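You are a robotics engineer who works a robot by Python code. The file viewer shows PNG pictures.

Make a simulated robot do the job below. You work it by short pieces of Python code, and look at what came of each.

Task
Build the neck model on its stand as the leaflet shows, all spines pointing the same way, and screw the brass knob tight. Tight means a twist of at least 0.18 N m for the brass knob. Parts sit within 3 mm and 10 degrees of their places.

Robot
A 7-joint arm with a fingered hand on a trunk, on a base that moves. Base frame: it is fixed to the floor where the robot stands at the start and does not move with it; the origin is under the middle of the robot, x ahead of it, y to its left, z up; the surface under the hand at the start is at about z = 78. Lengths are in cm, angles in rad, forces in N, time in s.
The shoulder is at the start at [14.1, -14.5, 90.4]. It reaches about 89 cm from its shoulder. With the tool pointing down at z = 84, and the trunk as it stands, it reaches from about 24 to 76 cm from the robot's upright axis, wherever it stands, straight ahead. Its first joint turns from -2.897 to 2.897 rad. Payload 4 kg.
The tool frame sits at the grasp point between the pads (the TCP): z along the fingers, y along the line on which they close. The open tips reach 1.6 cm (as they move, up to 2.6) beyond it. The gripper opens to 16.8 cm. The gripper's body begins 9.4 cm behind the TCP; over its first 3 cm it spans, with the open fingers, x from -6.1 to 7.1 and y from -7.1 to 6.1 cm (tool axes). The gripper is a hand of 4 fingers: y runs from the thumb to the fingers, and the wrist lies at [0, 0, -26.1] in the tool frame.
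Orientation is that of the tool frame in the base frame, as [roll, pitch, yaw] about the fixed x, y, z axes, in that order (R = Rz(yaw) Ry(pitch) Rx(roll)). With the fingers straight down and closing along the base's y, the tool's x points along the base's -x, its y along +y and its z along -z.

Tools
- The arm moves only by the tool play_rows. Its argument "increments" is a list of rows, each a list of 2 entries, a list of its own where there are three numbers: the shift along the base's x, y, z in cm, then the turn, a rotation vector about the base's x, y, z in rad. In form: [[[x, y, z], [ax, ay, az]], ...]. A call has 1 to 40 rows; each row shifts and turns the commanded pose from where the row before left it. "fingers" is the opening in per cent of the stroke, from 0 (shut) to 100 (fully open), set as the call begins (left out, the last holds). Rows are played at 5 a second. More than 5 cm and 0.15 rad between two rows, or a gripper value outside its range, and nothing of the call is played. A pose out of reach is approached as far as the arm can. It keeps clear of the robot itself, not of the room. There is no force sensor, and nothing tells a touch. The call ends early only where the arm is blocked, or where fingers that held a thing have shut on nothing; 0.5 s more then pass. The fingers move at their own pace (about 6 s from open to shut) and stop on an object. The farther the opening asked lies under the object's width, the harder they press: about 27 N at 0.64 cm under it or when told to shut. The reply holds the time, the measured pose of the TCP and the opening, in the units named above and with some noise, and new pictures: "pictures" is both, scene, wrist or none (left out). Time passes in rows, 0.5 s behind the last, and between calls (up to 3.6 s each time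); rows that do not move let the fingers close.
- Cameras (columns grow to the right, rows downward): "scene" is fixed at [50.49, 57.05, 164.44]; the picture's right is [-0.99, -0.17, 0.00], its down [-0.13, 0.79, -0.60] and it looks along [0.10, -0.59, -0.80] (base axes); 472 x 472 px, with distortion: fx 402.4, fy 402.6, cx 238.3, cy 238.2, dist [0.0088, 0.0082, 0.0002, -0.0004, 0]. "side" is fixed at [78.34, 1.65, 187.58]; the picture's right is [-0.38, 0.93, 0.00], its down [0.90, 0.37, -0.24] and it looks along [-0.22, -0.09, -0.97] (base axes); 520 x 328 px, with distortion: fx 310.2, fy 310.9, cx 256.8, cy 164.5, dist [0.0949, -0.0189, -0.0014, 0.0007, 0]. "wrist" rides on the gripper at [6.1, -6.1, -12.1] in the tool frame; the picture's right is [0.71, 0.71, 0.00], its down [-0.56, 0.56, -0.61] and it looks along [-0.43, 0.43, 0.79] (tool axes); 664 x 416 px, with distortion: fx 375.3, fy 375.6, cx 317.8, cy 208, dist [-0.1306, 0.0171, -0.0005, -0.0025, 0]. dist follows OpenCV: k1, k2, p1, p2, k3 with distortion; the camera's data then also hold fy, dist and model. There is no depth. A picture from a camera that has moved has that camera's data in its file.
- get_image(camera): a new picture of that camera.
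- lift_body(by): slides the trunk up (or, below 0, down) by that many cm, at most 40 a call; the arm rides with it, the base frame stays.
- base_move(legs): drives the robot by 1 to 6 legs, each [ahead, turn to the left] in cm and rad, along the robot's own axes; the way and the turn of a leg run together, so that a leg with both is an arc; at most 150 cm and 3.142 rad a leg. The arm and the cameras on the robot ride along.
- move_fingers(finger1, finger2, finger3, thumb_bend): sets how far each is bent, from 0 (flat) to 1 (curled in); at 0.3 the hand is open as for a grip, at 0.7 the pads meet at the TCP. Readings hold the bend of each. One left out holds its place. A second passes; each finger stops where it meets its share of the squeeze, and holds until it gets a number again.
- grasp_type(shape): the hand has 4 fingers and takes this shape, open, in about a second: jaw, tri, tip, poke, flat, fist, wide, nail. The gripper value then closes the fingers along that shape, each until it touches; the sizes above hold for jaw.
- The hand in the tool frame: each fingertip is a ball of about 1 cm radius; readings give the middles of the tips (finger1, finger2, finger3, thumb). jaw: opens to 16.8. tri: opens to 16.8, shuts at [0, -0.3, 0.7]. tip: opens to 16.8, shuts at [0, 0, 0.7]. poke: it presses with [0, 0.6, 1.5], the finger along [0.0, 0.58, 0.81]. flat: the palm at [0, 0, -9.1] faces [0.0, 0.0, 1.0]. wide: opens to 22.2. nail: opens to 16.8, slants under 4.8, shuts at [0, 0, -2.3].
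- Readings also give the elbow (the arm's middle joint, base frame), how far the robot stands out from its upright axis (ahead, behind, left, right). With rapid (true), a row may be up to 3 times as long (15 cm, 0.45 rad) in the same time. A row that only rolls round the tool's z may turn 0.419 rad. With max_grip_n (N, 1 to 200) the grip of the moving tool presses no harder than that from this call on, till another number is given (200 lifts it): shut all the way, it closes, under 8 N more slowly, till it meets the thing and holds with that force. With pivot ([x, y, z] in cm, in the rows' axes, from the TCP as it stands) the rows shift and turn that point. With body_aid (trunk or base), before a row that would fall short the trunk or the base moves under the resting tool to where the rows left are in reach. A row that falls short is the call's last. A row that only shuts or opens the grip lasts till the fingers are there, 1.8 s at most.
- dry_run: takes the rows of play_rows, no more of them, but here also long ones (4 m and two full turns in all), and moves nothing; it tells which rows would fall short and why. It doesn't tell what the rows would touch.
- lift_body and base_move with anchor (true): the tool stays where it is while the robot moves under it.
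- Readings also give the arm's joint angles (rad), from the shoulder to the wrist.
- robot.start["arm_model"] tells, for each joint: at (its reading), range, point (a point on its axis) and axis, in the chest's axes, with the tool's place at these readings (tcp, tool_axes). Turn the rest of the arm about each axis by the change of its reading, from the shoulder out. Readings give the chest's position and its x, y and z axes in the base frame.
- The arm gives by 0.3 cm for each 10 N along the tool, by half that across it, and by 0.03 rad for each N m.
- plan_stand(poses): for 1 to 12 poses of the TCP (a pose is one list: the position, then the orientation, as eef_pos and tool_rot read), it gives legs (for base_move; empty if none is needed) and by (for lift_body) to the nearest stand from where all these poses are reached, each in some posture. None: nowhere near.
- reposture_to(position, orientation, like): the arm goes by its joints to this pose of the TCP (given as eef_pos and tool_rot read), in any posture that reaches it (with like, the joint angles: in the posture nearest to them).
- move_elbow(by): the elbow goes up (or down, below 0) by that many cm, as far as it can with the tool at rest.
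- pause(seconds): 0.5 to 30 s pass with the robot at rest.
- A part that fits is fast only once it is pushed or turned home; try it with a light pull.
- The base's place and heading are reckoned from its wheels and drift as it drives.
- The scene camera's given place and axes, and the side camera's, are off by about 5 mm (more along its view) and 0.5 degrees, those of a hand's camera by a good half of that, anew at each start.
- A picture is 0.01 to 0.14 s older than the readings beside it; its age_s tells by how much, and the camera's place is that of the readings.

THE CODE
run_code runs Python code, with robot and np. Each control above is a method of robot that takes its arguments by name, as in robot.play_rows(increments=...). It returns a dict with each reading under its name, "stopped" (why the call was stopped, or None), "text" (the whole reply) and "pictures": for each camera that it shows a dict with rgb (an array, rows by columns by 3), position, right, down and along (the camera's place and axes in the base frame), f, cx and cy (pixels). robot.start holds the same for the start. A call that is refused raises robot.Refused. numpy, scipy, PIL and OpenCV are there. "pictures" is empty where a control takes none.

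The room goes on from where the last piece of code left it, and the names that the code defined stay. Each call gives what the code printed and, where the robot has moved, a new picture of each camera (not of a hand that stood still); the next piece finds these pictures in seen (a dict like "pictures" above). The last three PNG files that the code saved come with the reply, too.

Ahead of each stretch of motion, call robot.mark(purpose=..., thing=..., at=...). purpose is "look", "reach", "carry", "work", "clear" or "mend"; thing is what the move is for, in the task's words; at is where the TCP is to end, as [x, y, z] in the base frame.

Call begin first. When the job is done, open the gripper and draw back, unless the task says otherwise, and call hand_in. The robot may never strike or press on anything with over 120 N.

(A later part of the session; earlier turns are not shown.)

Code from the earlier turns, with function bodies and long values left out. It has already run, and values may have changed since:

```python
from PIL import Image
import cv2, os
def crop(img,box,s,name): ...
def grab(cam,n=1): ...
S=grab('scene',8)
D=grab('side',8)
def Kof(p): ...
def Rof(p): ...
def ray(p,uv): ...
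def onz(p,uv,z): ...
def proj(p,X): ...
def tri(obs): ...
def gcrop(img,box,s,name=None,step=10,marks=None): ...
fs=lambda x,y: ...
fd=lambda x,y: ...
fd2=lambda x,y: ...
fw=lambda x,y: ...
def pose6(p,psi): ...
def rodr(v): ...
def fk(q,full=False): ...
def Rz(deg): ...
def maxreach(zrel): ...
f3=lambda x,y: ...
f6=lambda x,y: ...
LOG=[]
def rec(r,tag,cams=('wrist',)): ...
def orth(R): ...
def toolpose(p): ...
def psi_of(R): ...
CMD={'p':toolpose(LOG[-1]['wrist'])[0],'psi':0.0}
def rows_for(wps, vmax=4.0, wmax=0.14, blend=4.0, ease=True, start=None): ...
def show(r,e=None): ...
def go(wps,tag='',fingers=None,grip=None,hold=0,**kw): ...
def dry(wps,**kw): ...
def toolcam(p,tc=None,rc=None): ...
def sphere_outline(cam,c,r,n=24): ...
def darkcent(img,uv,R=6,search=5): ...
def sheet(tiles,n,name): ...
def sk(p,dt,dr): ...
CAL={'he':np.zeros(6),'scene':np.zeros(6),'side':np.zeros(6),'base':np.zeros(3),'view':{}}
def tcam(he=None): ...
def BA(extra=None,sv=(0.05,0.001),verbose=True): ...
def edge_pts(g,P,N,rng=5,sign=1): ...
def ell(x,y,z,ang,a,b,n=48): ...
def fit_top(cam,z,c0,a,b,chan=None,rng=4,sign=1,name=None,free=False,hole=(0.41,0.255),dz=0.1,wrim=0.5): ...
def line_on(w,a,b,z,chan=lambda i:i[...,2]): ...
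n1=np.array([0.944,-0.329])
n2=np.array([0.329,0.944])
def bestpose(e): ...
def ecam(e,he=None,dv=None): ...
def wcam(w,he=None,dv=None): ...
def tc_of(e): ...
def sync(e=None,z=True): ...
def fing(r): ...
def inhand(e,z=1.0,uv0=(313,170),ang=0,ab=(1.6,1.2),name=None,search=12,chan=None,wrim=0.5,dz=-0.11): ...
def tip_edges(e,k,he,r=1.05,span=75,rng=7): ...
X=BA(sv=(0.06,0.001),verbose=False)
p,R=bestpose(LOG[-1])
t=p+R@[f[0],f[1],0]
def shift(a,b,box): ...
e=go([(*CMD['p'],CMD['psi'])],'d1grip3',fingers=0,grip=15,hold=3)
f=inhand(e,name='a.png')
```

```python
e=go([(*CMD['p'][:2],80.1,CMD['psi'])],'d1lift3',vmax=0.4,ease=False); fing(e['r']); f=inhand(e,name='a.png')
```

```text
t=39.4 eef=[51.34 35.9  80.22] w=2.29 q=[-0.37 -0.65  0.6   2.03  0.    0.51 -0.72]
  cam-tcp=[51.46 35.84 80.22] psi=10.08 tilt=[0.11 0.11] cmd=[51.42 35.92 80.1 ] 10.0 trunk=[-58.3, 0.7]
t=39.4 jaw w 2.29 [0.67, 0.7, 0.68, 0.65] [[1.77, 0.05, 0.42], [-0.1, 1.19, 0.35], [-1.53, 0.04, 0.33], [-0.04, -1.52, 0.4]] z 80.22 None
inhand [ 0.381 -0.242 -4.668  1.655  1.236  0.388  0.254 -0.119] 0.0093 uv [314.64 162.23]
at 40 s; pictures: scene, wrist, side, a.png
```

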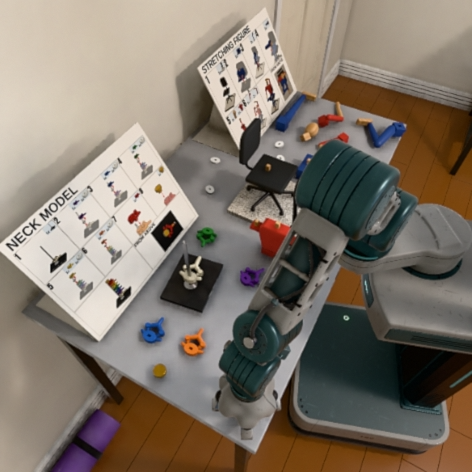

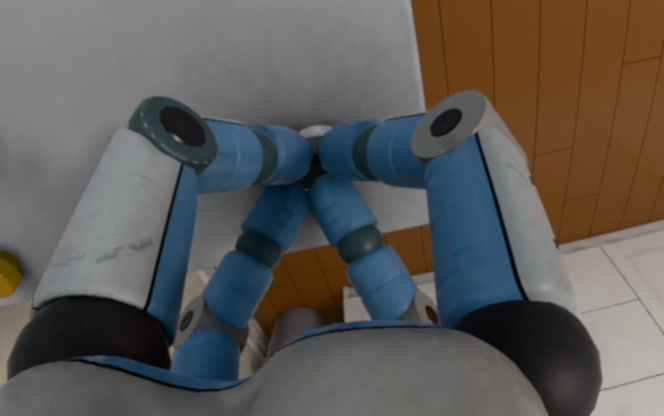

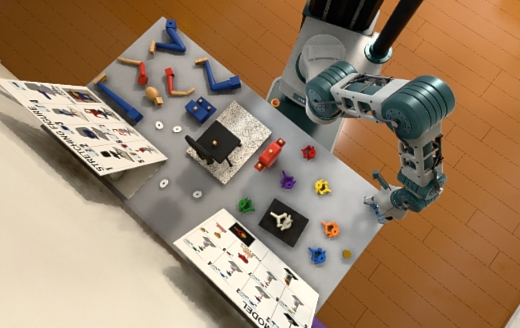

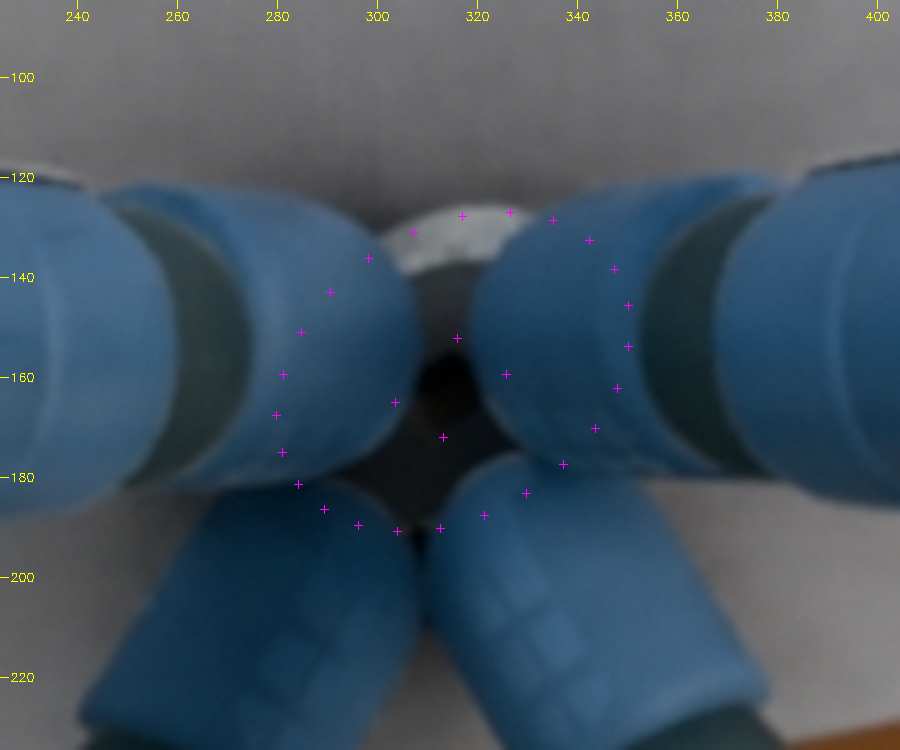

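```python
def camof(v):
    if v=='scene': return sk(S,CAL['scene'][:3],CAL['scene'][3:])
    if v=='side': return sk(D,CAL['side'][:3],CAL['side'][3:])
    dv=CAL['view'].get(v,np.zeros(6)).copy()
    if v<2: dv[:2]+=CAL['base'][:2]; dv[5]+=CAL['base'][2]
    return ecam(LOG[v],None,dv)
for v,(s0,s1) in [(1,(42,56)),(2,(47,56)),(3,(42,60)),(4,(33,48)),(9,(33,48)),(8,(36,52)),('side',(34,70)),('scene',(34,70))]:
    c=camof(v); P=np.array([np.r_[n1*s+n2*56.35,77.9] for s in np.linspace(s0,s1,20)]); uv=proj(c,P); d=uv[-1]-uv[0]; d/=np.linalg.norm(d)
    Q,st=edge_pts(c['rgb'][...,2].astype(float),uv,np.tile([d[1],-d[0]],(20,1)),5,0)
    out=[]
    for z in(77.5,77.75,78.0,78.25):
        W=onz(c,Q,z)[:,:2]; out.append(np.polyval(np.polyfit(W@n1,W@n2,1),48))
    print(v,np.round(out,2))
def onplane(c,uv,ax):
    d=ray(c,uv); o=c['position']; return np.round(np.squeeze(o+d*(-o[ax]/d[:,ax])[:,None]),2)
c=tcam()
print('nail thumb joint',onplane(c,(190,156),0),'f2 joint',onplane(c,(402,312),0))
print('jaw f2 joint',onplane(c,(388,262),0),'f3',onplane(c,(237,261),1))
gcrop(LOG[9]['wrist']['rgb'],(100,70,460,335),4,'a.png',step=20)
gcrop(np.clip(LOG[20]['wrist']['rgb']*1.6,0,255).astype(np.uint8),(200,80,430,290),6,'b.png',step=20)
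```

```text
1 [56.69 56.38 56.07 55.76]
2 [56.82 56.53 56.24 55.95]
3 [56.6  56.34 56.08 55.81]
4 [56.48 56.32 56.17 56.02]
9 [56.46 56.29 56.12 55.95]
8 [56.52 56.3  56.08 55.87]
side [56.4  56.33 56.26 56.2 ]
scene [56.63 56.66 56.7  56.74]
nail thumb joint [ 0.   -4.56 -3.28] f2 joint [ 0.    4.85 -3.41]
jaw f2 joint [ 0.    4.52 -1.01] f3 [-4.47  0.   -1.  ]
at 40 s; pictures: a.png, b.png
```

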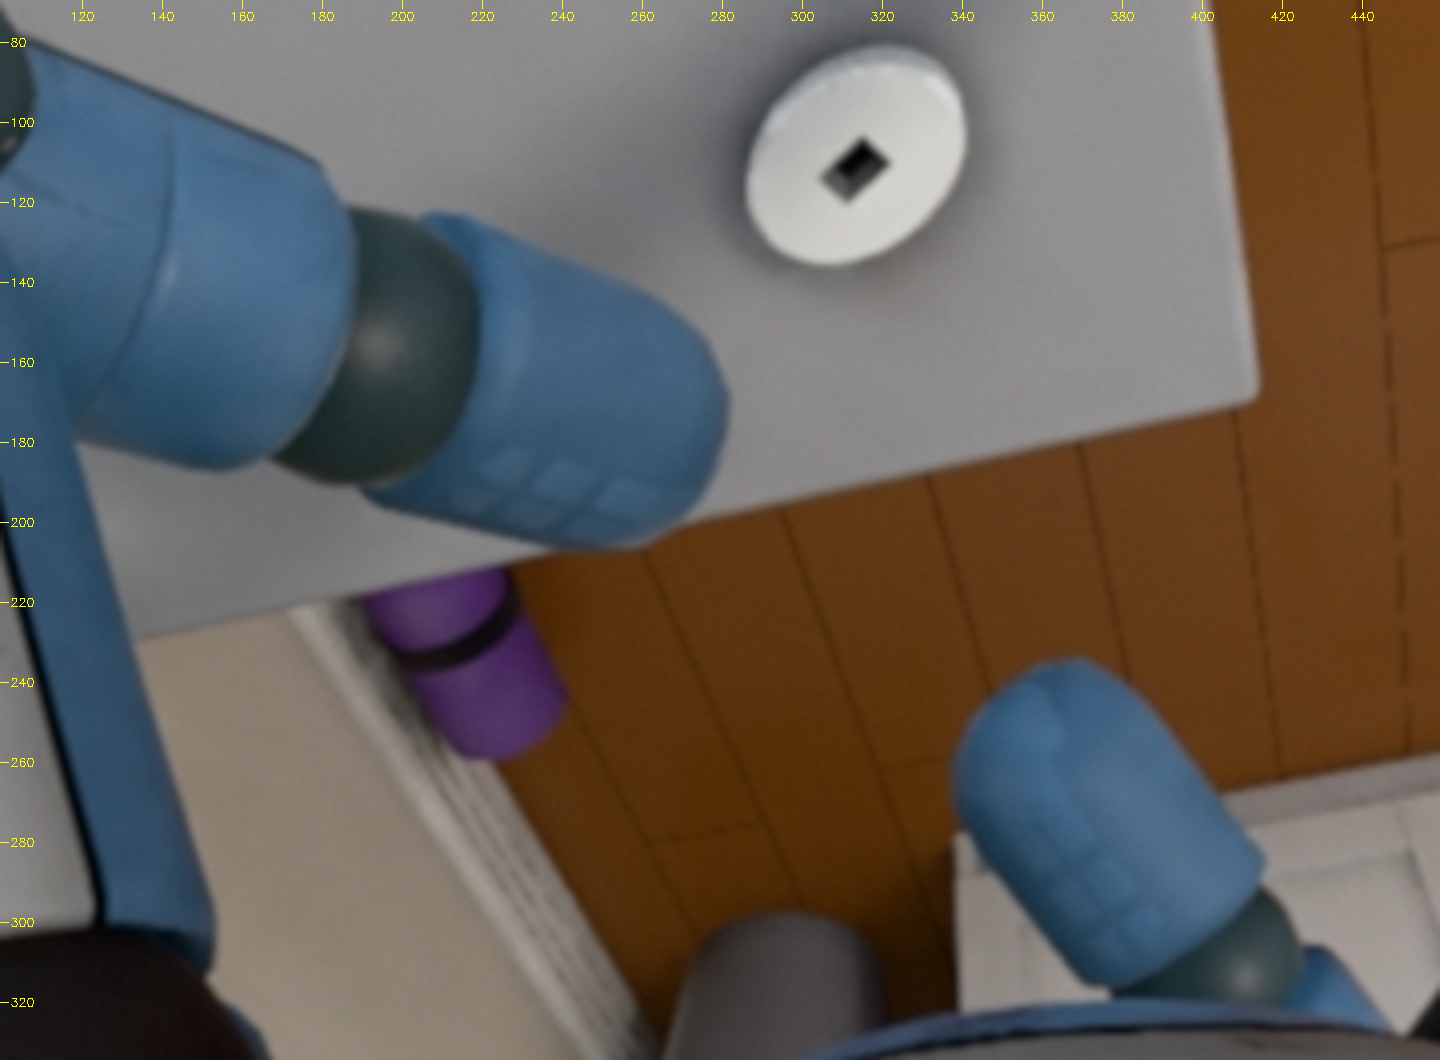

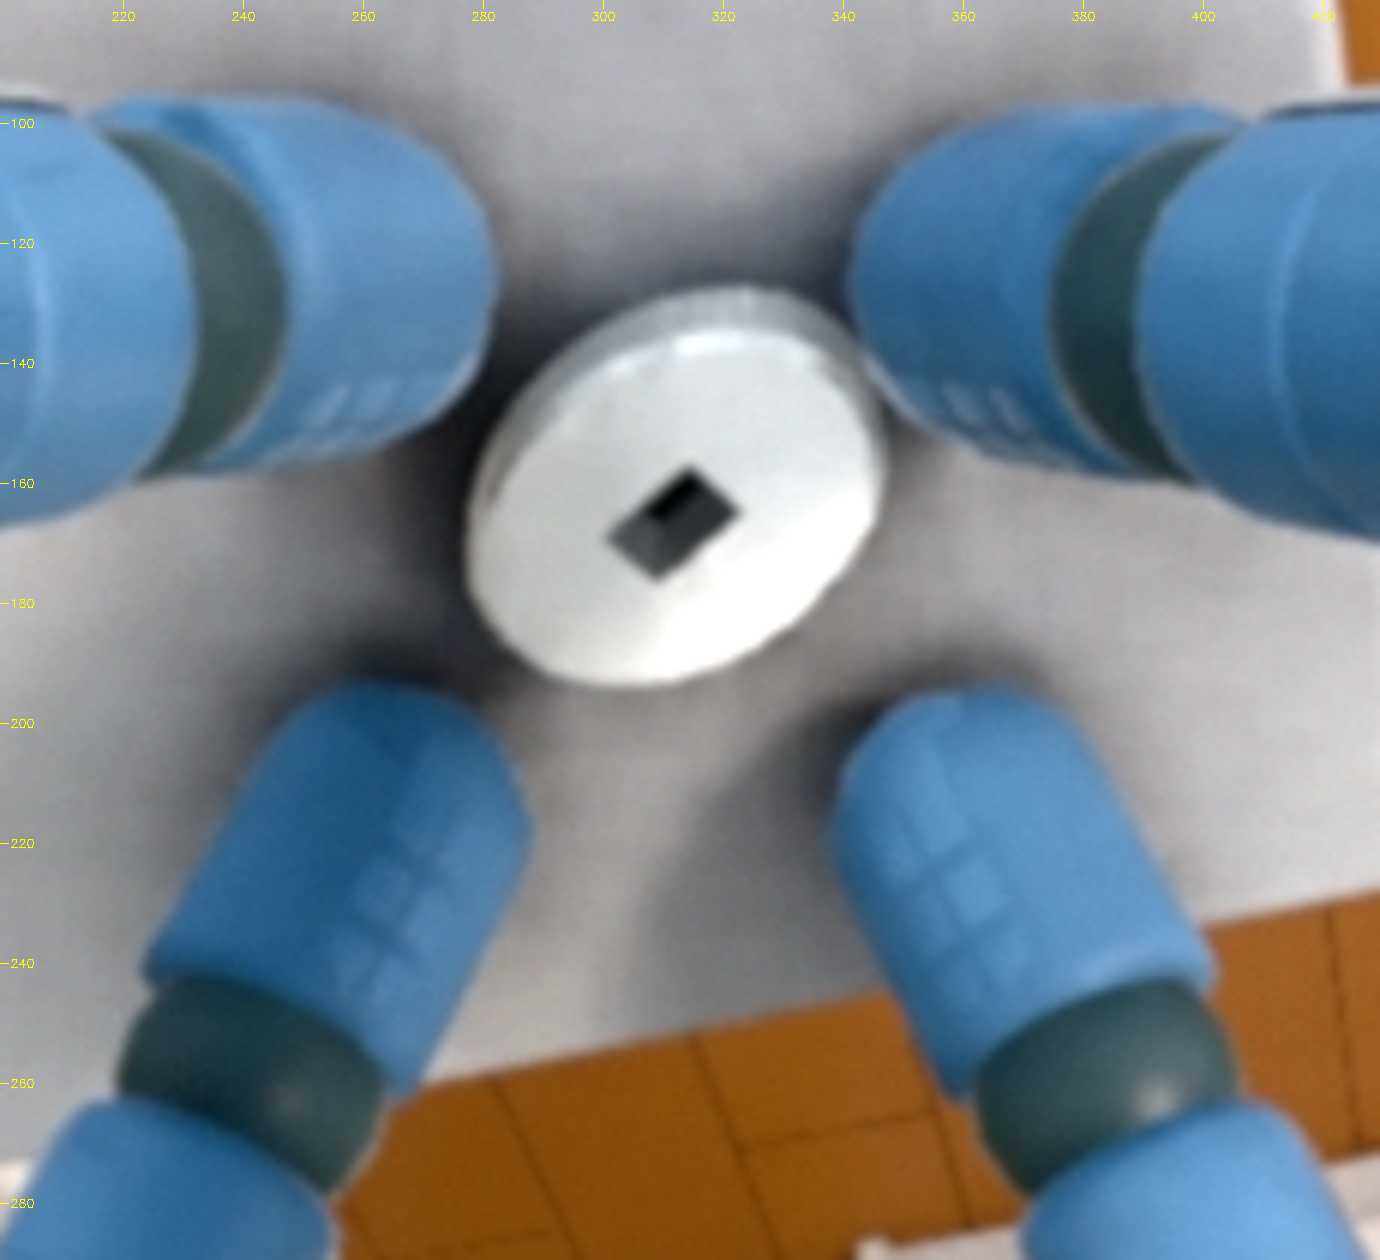

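```python
def onpl(c,uv,ax,val):
    d=ray(c,uv); o=c['position']; return np.round(np.squeeze(o+d*((val-o[ax])/d[:,ax])[:,None]),2)
c=tcam()
for val in(1.2,1.4):
    print('thumb knuckle',[onpl(c,uv,0,val) for uv in [(75,73),(110,88),(135,98),(143,104),(173,119),(215,149),(58,70)]])
    print('f1 knuckle',[onpl(c,uv,1,-val) for uv in [(541,76),(506,90),(481,102),(472,108),(453,118),(419,140),(608,58)]])
def ortho(c,z,x0,x1,y0,y1,s):
    xs=np.arange(x1,x0,-1/s); ys=np.arange(y1,y0,-1/s); Y,Xg=np.meshgrid(ys,xs)
    uv=proj(c,np.c_[Xg.ravel(),Y.ravel(),np.full(Xg.size,z)]).reshape(*Xg.shape,2).astype(np.float32)
    a=cv2.remap(c['rgb'],uv[...,0],uv[...,1],cv2.INTER_CUBIC).copy()
    st=5 if x1-x0>20 else 1
    for x in range(int(np.ceil(x0/st))*st,int(x1)+1,st):
        cv2.putText(a,str(x),(2,int((x1-x)*s)+4),0,0.4,(255,255,0),1)
        for y in range(int(np.ceil(y0/st))*st,int(y1)+1,st): cv2.circle(a,(int((y1-y)*s),int((x1-x)*s)),1,(255,255,0),-1)
    for y in range(int(np.ceil(y0/st))*st,int(y1)+1,st): cv2.putText(a,str(y),(int((y1-y)*s)-10,12),0,0.4,(255,255,0),1)
    return a
Image.fromarray(ortho(camof('side'),78.3,30,100,-70,5,15)).save('a.png')
Image.fromarray(ortho(camof('scene'),78.3,30,100,-70,5,15)).save('b.png')
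```

```text
thumb knuckle [array([ 1.2 , -7.51, -5.1 ]), array([ 1.2 , -6.87, -4.78]), array([ 1.2 , -6.4 , -4.51]), array([ 1.2 , -6.2 , -4.51]), array([ 1.2 , -5.51, -4.25]), array([ 1.2 , -4.35, -4.18]), array([ 1.2 , -7.73, -5.35])]
f1 knuckle [array([ 7.5, -1.2, -5.2]), array([ 6.88, -1.2 , -4.84]), array([ 6.36, -1.2 , -4.62]), array([ 6.14, -1.2 , -4.59]), array([ 5.7 , -1.2 , -4.44]), array([ 4.8 , -1.2 , -4.29]), array([ 8.43, -1.2 , -6.01])]
thumb knuckle [array([ 1.4 , -7.43, -5.39]), array([ 1.4 , -6.83, -5.08]), array([ 1.4 , -6.37, -4.82]), array([ 1.4 , -6.17, -4.82]), array([ 1.4 , -5.52, -4.58]), array([ 1.4 , -4.41, -4.5 ]), array([ 1.4 , -7.64, -5.63])]
f1 knuckle [array([ 7.44, -1.4 , -5.5 ]), array([ 6.84, -1.4 , -5.16]), array([ 6.34, -1.4 , -4.95]), array([ 6.13, -1.4 , -4.92]), array([ 5.71, -1.4 , -4.77]), array([ 4.85, -1.4 , -4.63]), array([ 8.32, -1.4 , -6.27])]
at 40 s; pictures: a.png, b.png
```

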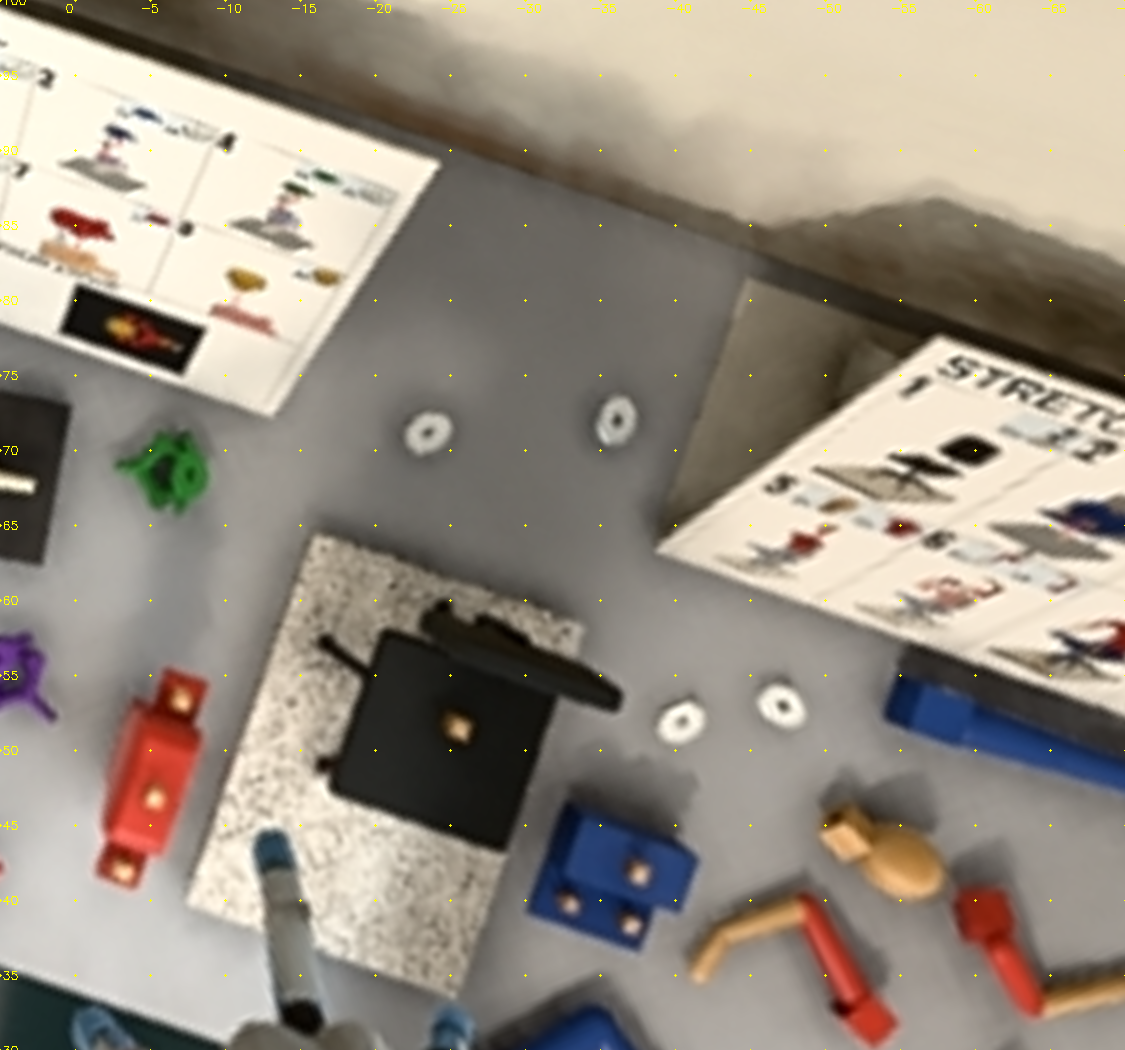

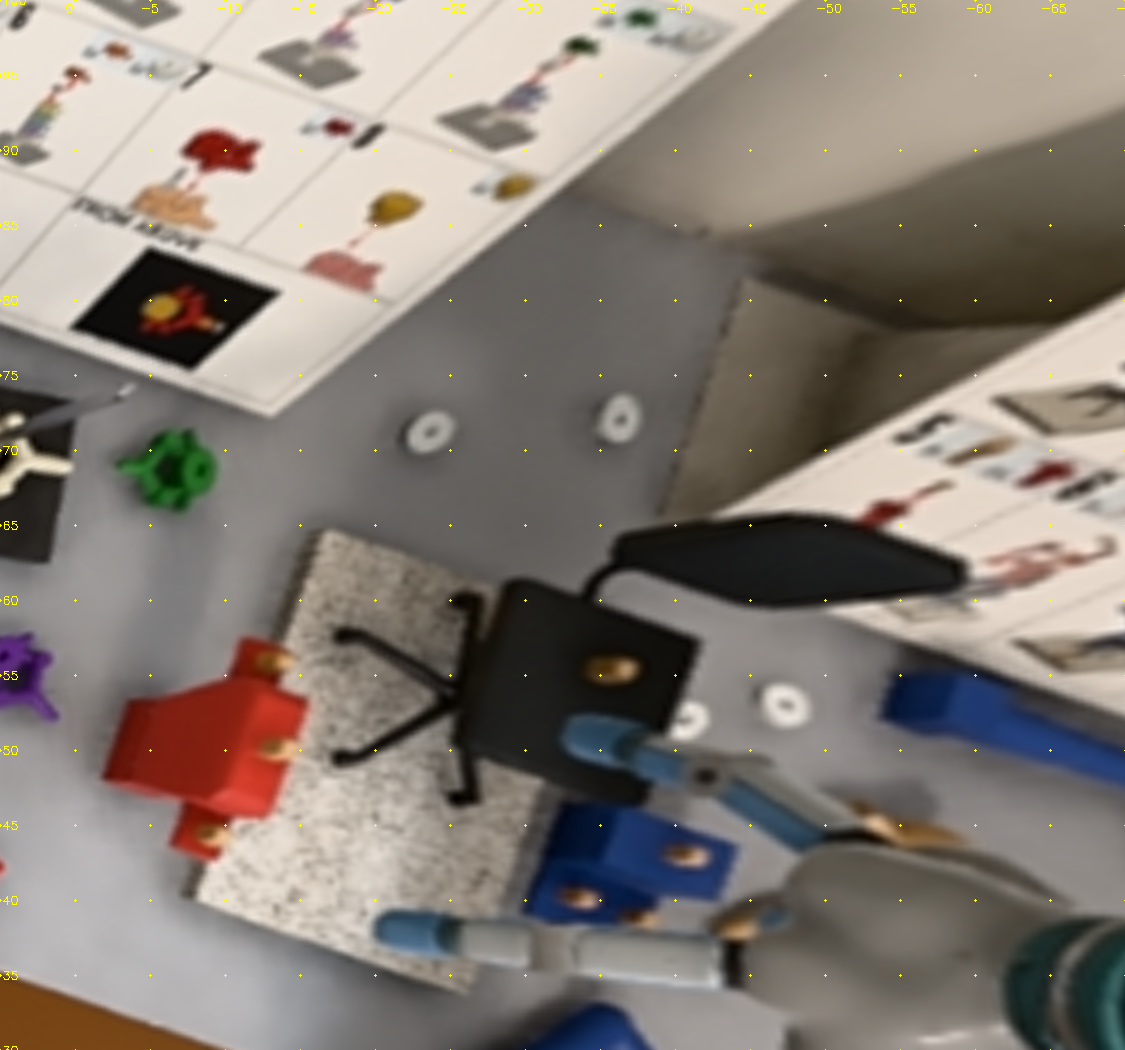

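```python
e=go([(*CMD['p'][:2],80.1,CMD['psi'])],'d1open4',fingers=24,grip=15,hold=0); fing(e['r'])
e=go([(*CMD['p'][:2],79.72,CMD['psi'])],'d1down4'); fing(e['r']); f=inhand(e)
e=go([(*CMD['p'],CMD['psi'])],'d1grip4',fingers=0,grip=8); fing(e['r']); f=inhand(e)
for i in range(3):
    r=robot.pause(seconds=0.6); fing(r); e=rec(r,'w'); f=inhand(e,name='a.png')
```

```text
t=40.5 eef=[51.36 35.93 80.18] w=3.91 q=[-0.37 -0.65  0.6   2.03  0.    0.51 -0.72]
  cam-tcp=[51.49 35.88 80.19] psi=10.06 tilt=[0.11 0.13] cmd=[51.42 35.92 80.1 ] 10.0 trunk=[-58.3, 0.7]
t=40.5 jaw w 3.91 [0.6, 0.61, 0.61, 0.61] [[2.98, 0.01, 0.74], [-0.02, 2.88, 0.7], [-2.95, -0.03, 0.68], [0.01, -3.0, 0.62]] z 80.18 None
t=41.2 eef=[51.48 35.92 79.65] w=3.93 q=[-0.37 -0.65  0.62  2.02  0.    0.5  -0.72]
  cam-tcp=[51.42 35.96 79.81] psi=10.01 tilt=[0.07 0.13] cmd=[51.42 35.92 79.72] 10.0 trunk=[-58.3, 0.7]
t=41.2 jaw w 3.93 [0.6, 0.6, 0.6, 0.61] [[2.98, 0.01, 0.74], [-0.02, 2.88, 0.7], [-2.95, -0.03, 0.68], [0.01, -3.0, 0.62]] z 79.65 None
inhand [ 0.08  -0.171  0.725  1.595  1.195  0.405  0.255 -0.112] 0.0027 uv [310.66 167.79]
t=42.7 eef=[51.48 35.9  79.68] w=2.13 q=[-0.37 -0.65  0.61  2.02  0.    0.5  -0.72]
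  cam-tcp=[51.42 35.94 79.84] psi=10.00 tilt=[0.08 0.12] cmd=[51.42 35.92 79.72] 10.0 trunk=[-58.3, 0.7]
t=42.7 jaw w 2.13 [0.64, 0.66, 0.64, 0.65] [[2.19, 0.0, 0.58], [-0.03, 1.74, 0.62], [-2.24, 0.1, 0.67], [0.08, -1.93, 0.66]] z 79.68 None
inhand [ 0.027 -0.061  0.167  1.583  1.188  0.404  0.254 -0.107] 0.0026 uv [311.68 170.21]
t=43.3 jaw w 2.13 [0.64, 0.66, 0.64, 0.65] [[2.22, -0.04, 0.66], [-0.03, 1.74, 0.62], [-2.24, 0.1, 0.67], [-0.07, -1.94, 0.72]] z 79.68 None
inhand [ 0.035 -0.072 -0.181  1.591  1.194  0.404  0.253 -0.107] 0.0028 uv [311.62 169.94]
t=43.9 jaw w 2.13 [0.64, 0.66, 0.64, 0.65] [[2.22, -0.04, 0.66], [-0.03, 1.74, 0.62], [-2.24, 0.1, 0.67], [-0.07, -1.94, 0.72]] z 79.68 None
inhand [ 0.033 -0.071 -0.136  1.588  1.195  0.404  0.253 -0.107] 0.0024 uv [311.59 169.97]
t=44.5 jaw w 2.13 [0.64, 0.66, 0.64, 0.65] [[2.22, -0.04, 0.66], [-0.03, 1.74, 0.62], [-2.24, 0.1, 0.67], [-0.07, -1.94, 0.72]] z 79.68 None
inhand [ 0.032 -0.071 -0.213  1.588  1.193  0.404  0.253 -0.107] 0.0026 uv [311.58 169.98]
at 44 s; pictures: scene, wrist, side, a.png
```

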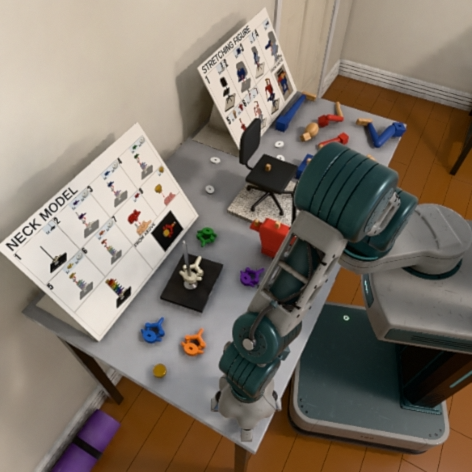

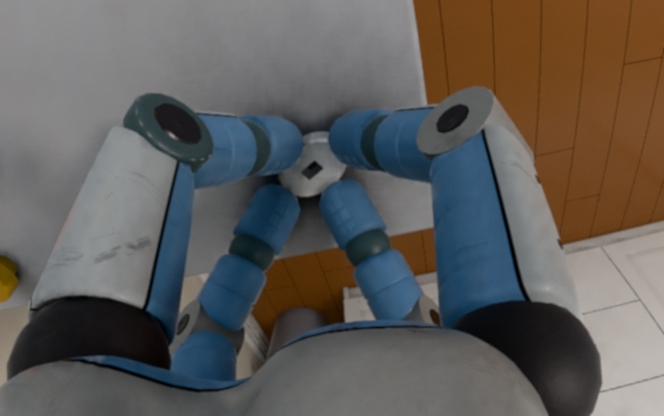

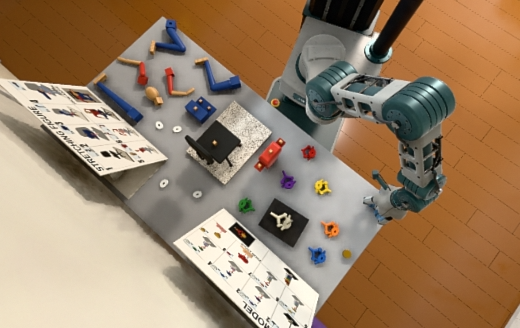

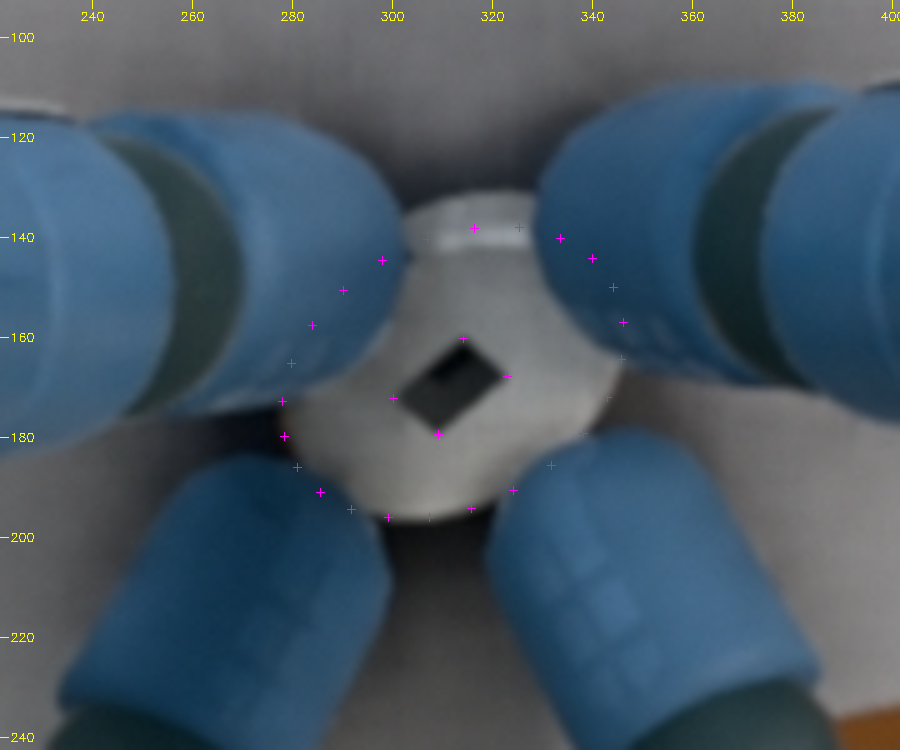

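```python
e0=LOG[-1]
e=go([(*CMD['p'][:2],79.97,CMD['psi'])],'d1lift4',vmax=0.09,ease=False); fing(e['r']); f=inhand(e,name='a.png')
for nm,bx in(('thumb',(240,125,295,165)),('f1',(340,115,400,155)),('f2',(345,225,395,270)),('f3',(225,225,275,275)),('corner',(410,205,436,240)),('hole',(298,158,326,182))):
    print(nm,shift(e0['wrist']['rgb'],e['wrist']['rgb'],bx))
```

```text
t=45.5 eef=[51.39 35.98 80.12] w=1.96 q=[-0.37 -0.65  0.6   2.03  0.    0.51 -0.72]
  cam-tcp=[51.4  35.96 80.11] psi=9.97 tilt=[0.01 0.16] cmd=[51.42 35.92 79.97] 10.0 trunk=[-58.3, 0.7]
t=45.5 jaw w 1.96 [0.68, 0.7, 0.68, 0.66] [[1.57, 0.03, 0.33], [-0.09, 1.26, 0.44], [-1.6, 0.05, 0.4], [0.01, -1.33, 0.41]] z 80.12 None
inhand [  0.009   0.208 -10.496   1.667   1.257   0.402   0.263  -0.112] 0.0146 uv [316.04 174.42]
thumb (array([10.  ,  9.58], dtype=float32), 0.957)
f1 (array([-10.16,  10.65], dtype=float32), 0.957)
f2 (array([-6.05, -2.11], dtype=float32), 0.985)
f3 (array([ 6.4 , -2.34], dtype=float32), 0.964)
corner (array([-6.71, -2.7 ], dtype=float32), 0.996)
hole None
at 45 s; pictures: scene, wrist, side, a.png
```

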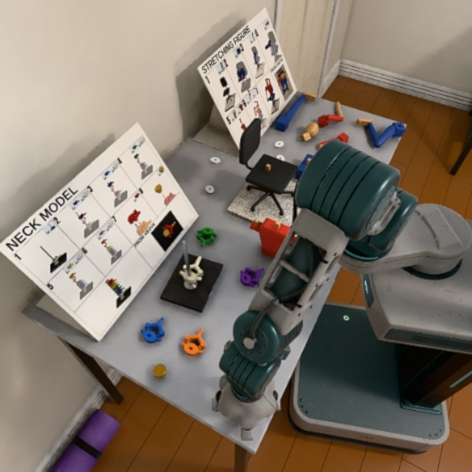

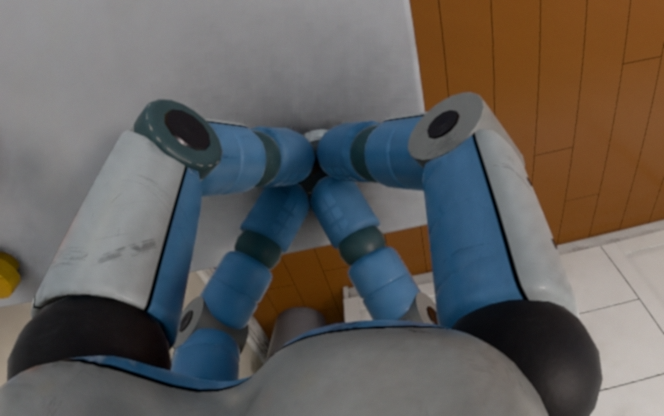

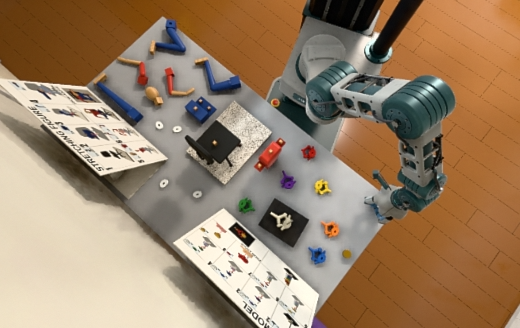

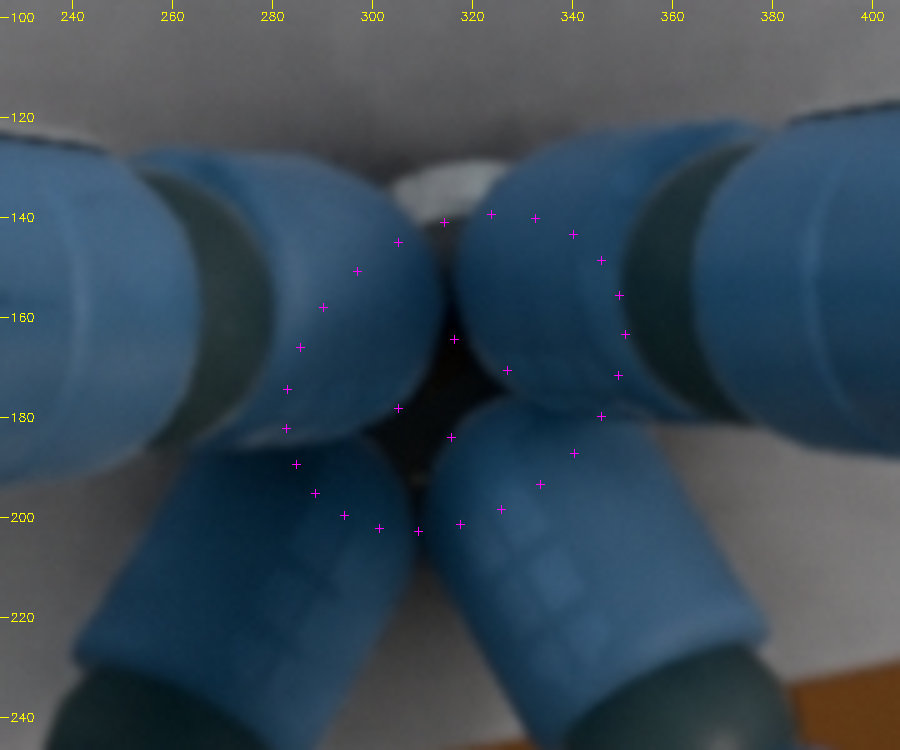

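```python
e=go([(*CMD['p'][:2],81.5,13.5)],'d1up5',fingers=40,grip=15); 
r=robot.grasp_type(shape='nail'); fing(r); e=rec(r,'nail'); sync()
e=go([(51.42,35.92,80.6,13.5)],'d1nail5',fingers=22,hold=8); fing(e['r'])
f=inhand(e,z=bestpose(e)[0][2]-X['d1'][2],uv0=(312,160))
```

```text
t=46.4 eef=[51.36 35.94 81.48] w=6.55 q=[-0.36 -0.66  0.56  2.03  0.    0.55 -0.78]
  cam-tcp=[51.36 35.94 81.5 ] psi=13.50 tilt=[0.12 0.03] cmd=[51.42 35.92 81.5 ] 13.5 trunk=[-58.3, 0.7]
t=47.3 nail w 16.73 [0.12, 0.31, 0.11, 0.3] [[11.74, 0.01, -0.66], [0.04, 9.24, 0.62], [-11.86, 0.04, -0.65], [-0.01, -9.28, 0.59]] z 81.48 None
t=49.6 eef=[51.47 35.9  80.78] w=3.56 q=[-0.36 -0.66  0.59  2.03  0.    0.52 -0.78]
  cam-tcp=[51.48 35.83 80.65] psi=13.53 tilt=[0.18 0.14] cmd=[51.42 35.92 80.6 ] 13.5 trunk=[-58.3, 0.7]
t=49.6 nail w 3.56 [0.06, 0.67, 0.05, 0.45] [[12.18, -0.03, -1.15], [0.0, 2.85, -2.31], [-12.32, -0.04, -1.24], [-0.02, -2.69, -2.42]] z 80.78 None
inhand [-0.097 -0.009  0.974  1.6    1.204  0.409  0.256 -0.107] 0.0026 uv [310.83 158.47]
at 50 s; pictures: scene, wrist, side
```

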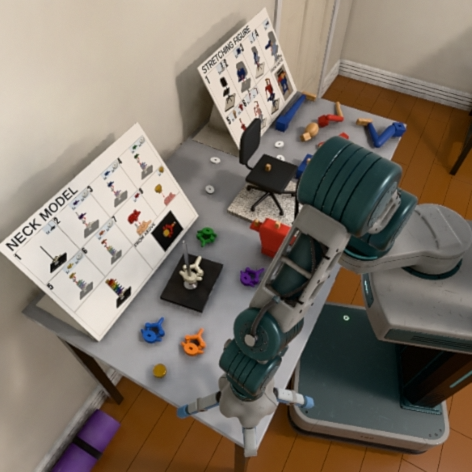

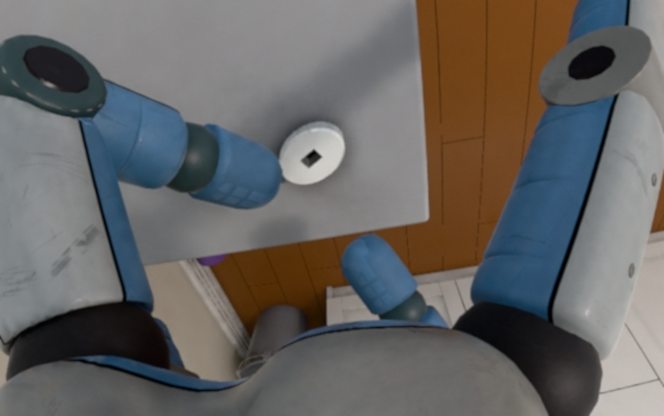

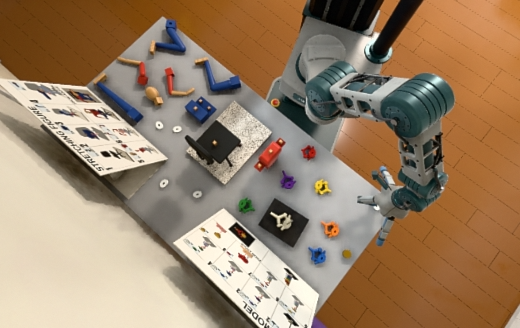

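```python
sync(); p,R=bestpose(LOG[-1]); t=p+R@[f[0],f[1]-0.07,0]; print(t)
e=go([(t[0],t[1],78,14.8),(t[0],t[1],76.3,14.8)],'d1nailtouch',vmax=1.2); fing(e['r'])
f=inhand(e,z=-1.9,uv0=(310,215),name='a.png')
```

```text
[51.60292126 35.81416321 80.70775412]
t=51.1 eef=[51.55 35.89 76.56] w=3.71 q=[-0.37 -0.66  0.72  2.    0.    0.43 -0.8 ]
  cam-tcp=[51.51 35.77 76.63] psi=14.87 tilt=[ 0.12 -0.03] cmd=[51.6  35.81 76.3 ] 14.8 trunk=[-58.3, 0.7]
t=51.1 nail w 3.71 [0.05, 0.68, 0.05, 0.45] [[12.41, 0.01, -1.28], [-0.05, 2.81, -2.41], [-12.42, -0.05, -1.16], [-0.02, -2.69, -2.42]] z 76.56 None
inhand [-0.123  0.076  2.218  1.639  1.233  0.413  0.261 -0.108] 0.0022 uv [310.44 219.67]
at 51 s; pictures: scene, wrist, side, a.png
```

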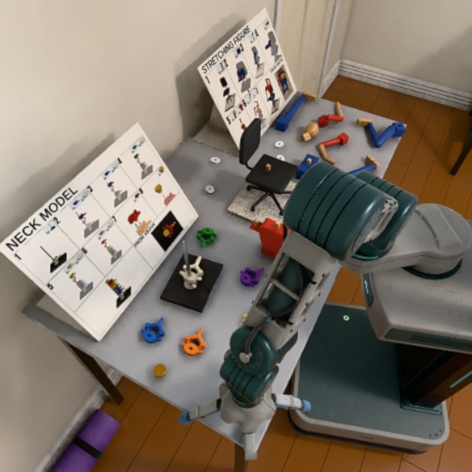

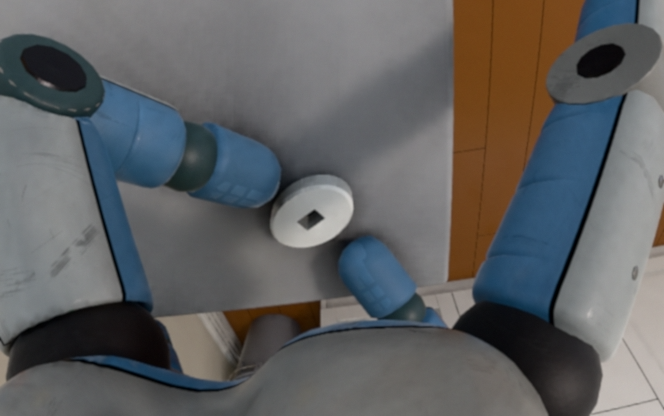

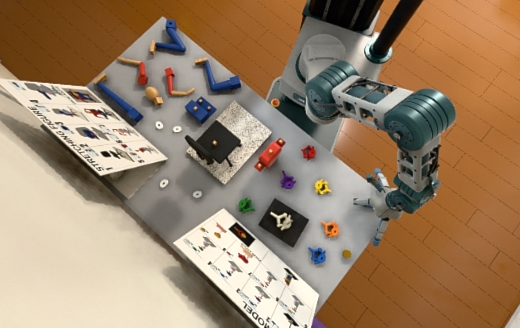

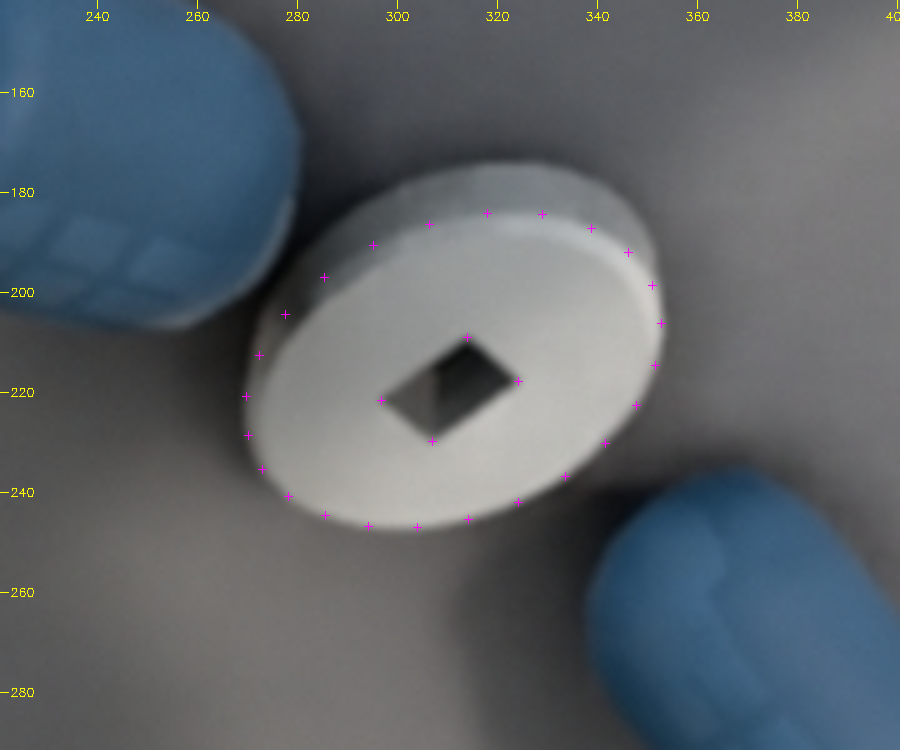

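```python
e=go([(*CMD['p'][:2],76.4,CMD['psi'])],'d1nailgrip',fingers=0,grip=5,hold=2); fing(e['r']); f=inhand(e,z=-2.1,uv0=(310,219),name='a.png')
e=go([(*CMD['p'][:2],78.0,CMD['psi'])],'d1naillift',vmax=0.8,ease=False); fing(e['r']); f=inhand(e,z=-2.1,uv0=(310,219),name='b.png')
```

```text
t=52.1 eef=[51.57 36.03 76.6 ] w=2.29 q=[-0.37 -0.66  0.72  1.99  0.    0.42 -0.81]
  cam-tcp=[51.53 36.05 76.32] psi=14.85 tilt=[0.11 0.09] cmd=[51.6  35.81 76.4 ] 14.8 trunk=[-58.3, 0.7]
t=52.1 nail w 2.29 [0.06, 0.73, 0.07, 0.5] [[12.25, -0.03, -1.15], [-0.06, 1.96, -2.53], [-12.23, 0.01, -1.05], [0.0, -1.87, -2.46]] z 76.6 None
inhand [ 0.083  0.173  1.666  1.627  1.219  0.41   0.258 -0.109] 0.0026 uv [316.56 221.69]
t=53.0 eef=[51.63 35.97 78.01] w=1.92 q=[-0.36 -0.66  0.67  2.    0.    0.46 -0.81]
  cam-tcp=[51.71 36.04 78.01] psi=15.24 tilt=[0.04 0.1 ] cmd=[51.6  35.81 78.  ] 14.8 trunk=[-58.3, 0.7]
t=53.0 nail w 1.92 [0.22, 0.74, 0.19, 0.52] [[10.38, 0.0, 0.21], [0.03, 1.91, -2.58], [-10.81, 0.04, -0.05], [0.01, -1.74, -2.46]] z 78.01 None
inhand [-0.214  0.706 17.139  1.433  1.076  0.394  0.258 -0.109] 0.0177 uv [321.26 234.41]
at 53 s; pictures: scene, wrist, side, a.png, b.png
```

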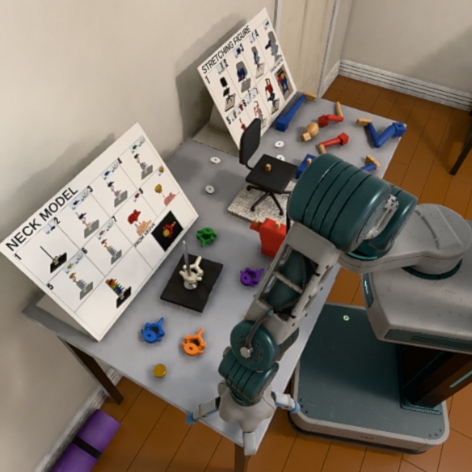

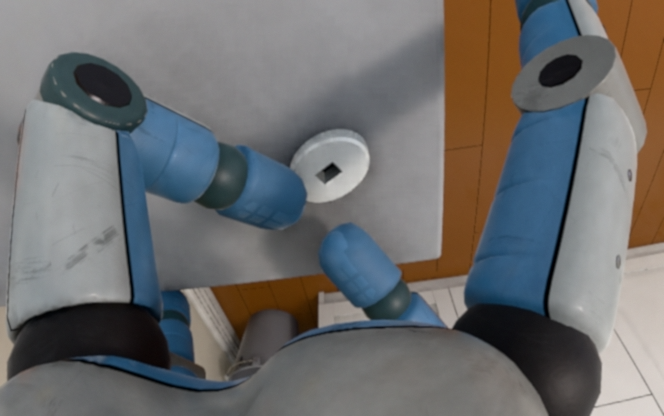

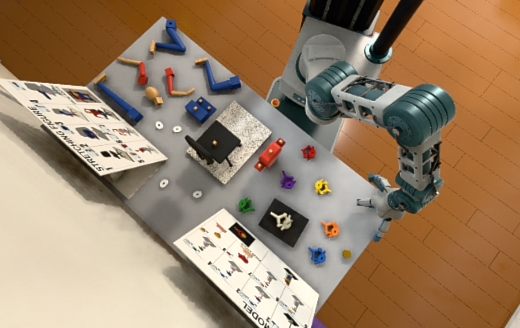

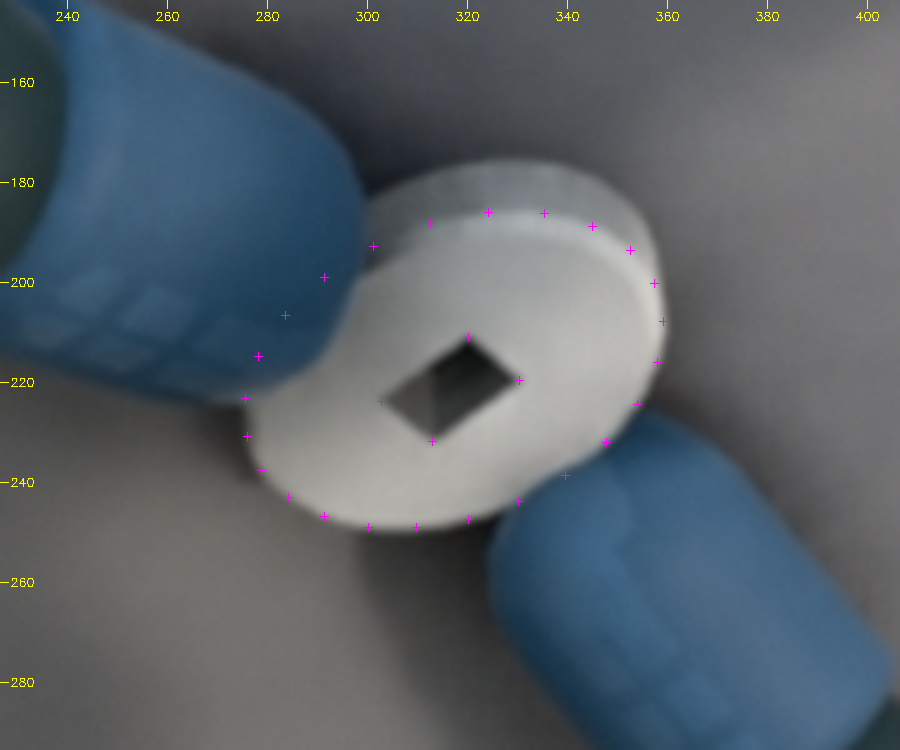

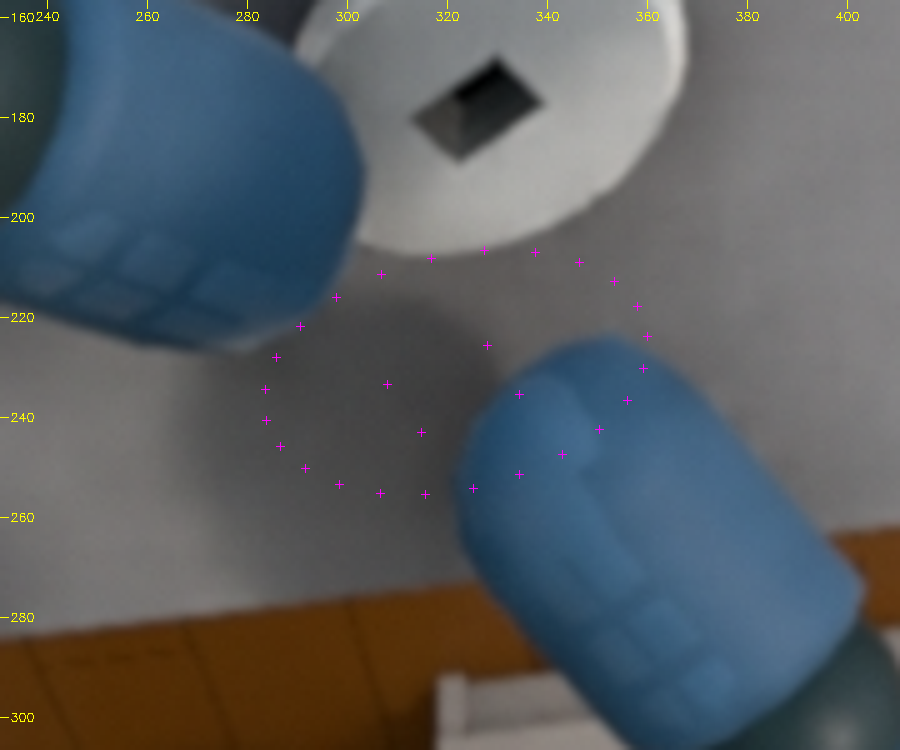

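```python
e=LOG[-1]; print(e['r']['text']); zt=bestpose(e)[0][2]-X['d1'][2]; print(zt)
f=inhand(e,z=zt,uv0=(326,178),search=4,name='a.png')
e2={'wrist':seen['wrist']}; f=inhand(e2,z=zt,uv0=(328,173),search=4,name='b.png'); print(seen['wrist']['age_s'],e['wrist']['age_s'],toolpose(seen['wrist'])[0])
w=robot.get_image(camera='wrist')['pictures']['wrist'];  f=inhand({'wrist':w},z=zt,uv0=(328,173),search=4); print(w['age_s'],toolpose(w)[0])
```

```text
time: 53.0
eef_pos: [51.63, 35.97, 78.01]
tool_rot: [-3.141, 0.002, -2.877]
grip_width: 1.92
shape: nail
bend: [0.22, 0.74, 0.19, 0.52]
fingertips: [[10.38, 0.0, 0.21], [0.03, 1.91, -2.58], [-10.81, 0.04, -0.05], [0.01, -1.74, -2.46]]
joint angles: [-0.363, -0.661, 0.674, 2.005, 0.0, 0.461, -0.812]
elbow: [43.27, 22.04, 128.56]
joints allow a turn about the tool's z of: [4.189, -2.269]
trunk travel left (down, up): [-58.3, 0.7]
robot x, y, heading: [11.95, 0.21, -0.001]
stands out: [51.8, 25.5, 44.9, 26.7]
chest position: [11.74, 0.05, 109.92]
chest axes: [[1.0, 0.0006, -0.0001], [-0.0006, 1.0, -0.0003], [0.0001, 0.0003, 1.0]]
-0.5582212908618942
inhand [ 0.845 -0.109  5.9    1.645  1.245  0.412  0.263 -0.113] 0.0028 uv [325.97 178.91]
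inhand [ 1.076 -0.24   4.117  1.618  1.21   0.412  0.257 -0.111] 0.0019 uv [328.06 172.99]
0.046 0.014 [51.71279103 36.02746348 77.99951983]
inhand [ 1.075 -0.24   4.321  1.622  1.212  0.413  0.258 -0.111] 0.0017 uv [328.03 173.  ]
0.02 [51.71823391 36.02786948 78.00170432]
at 55 s; pictures: a.png, b.png
```

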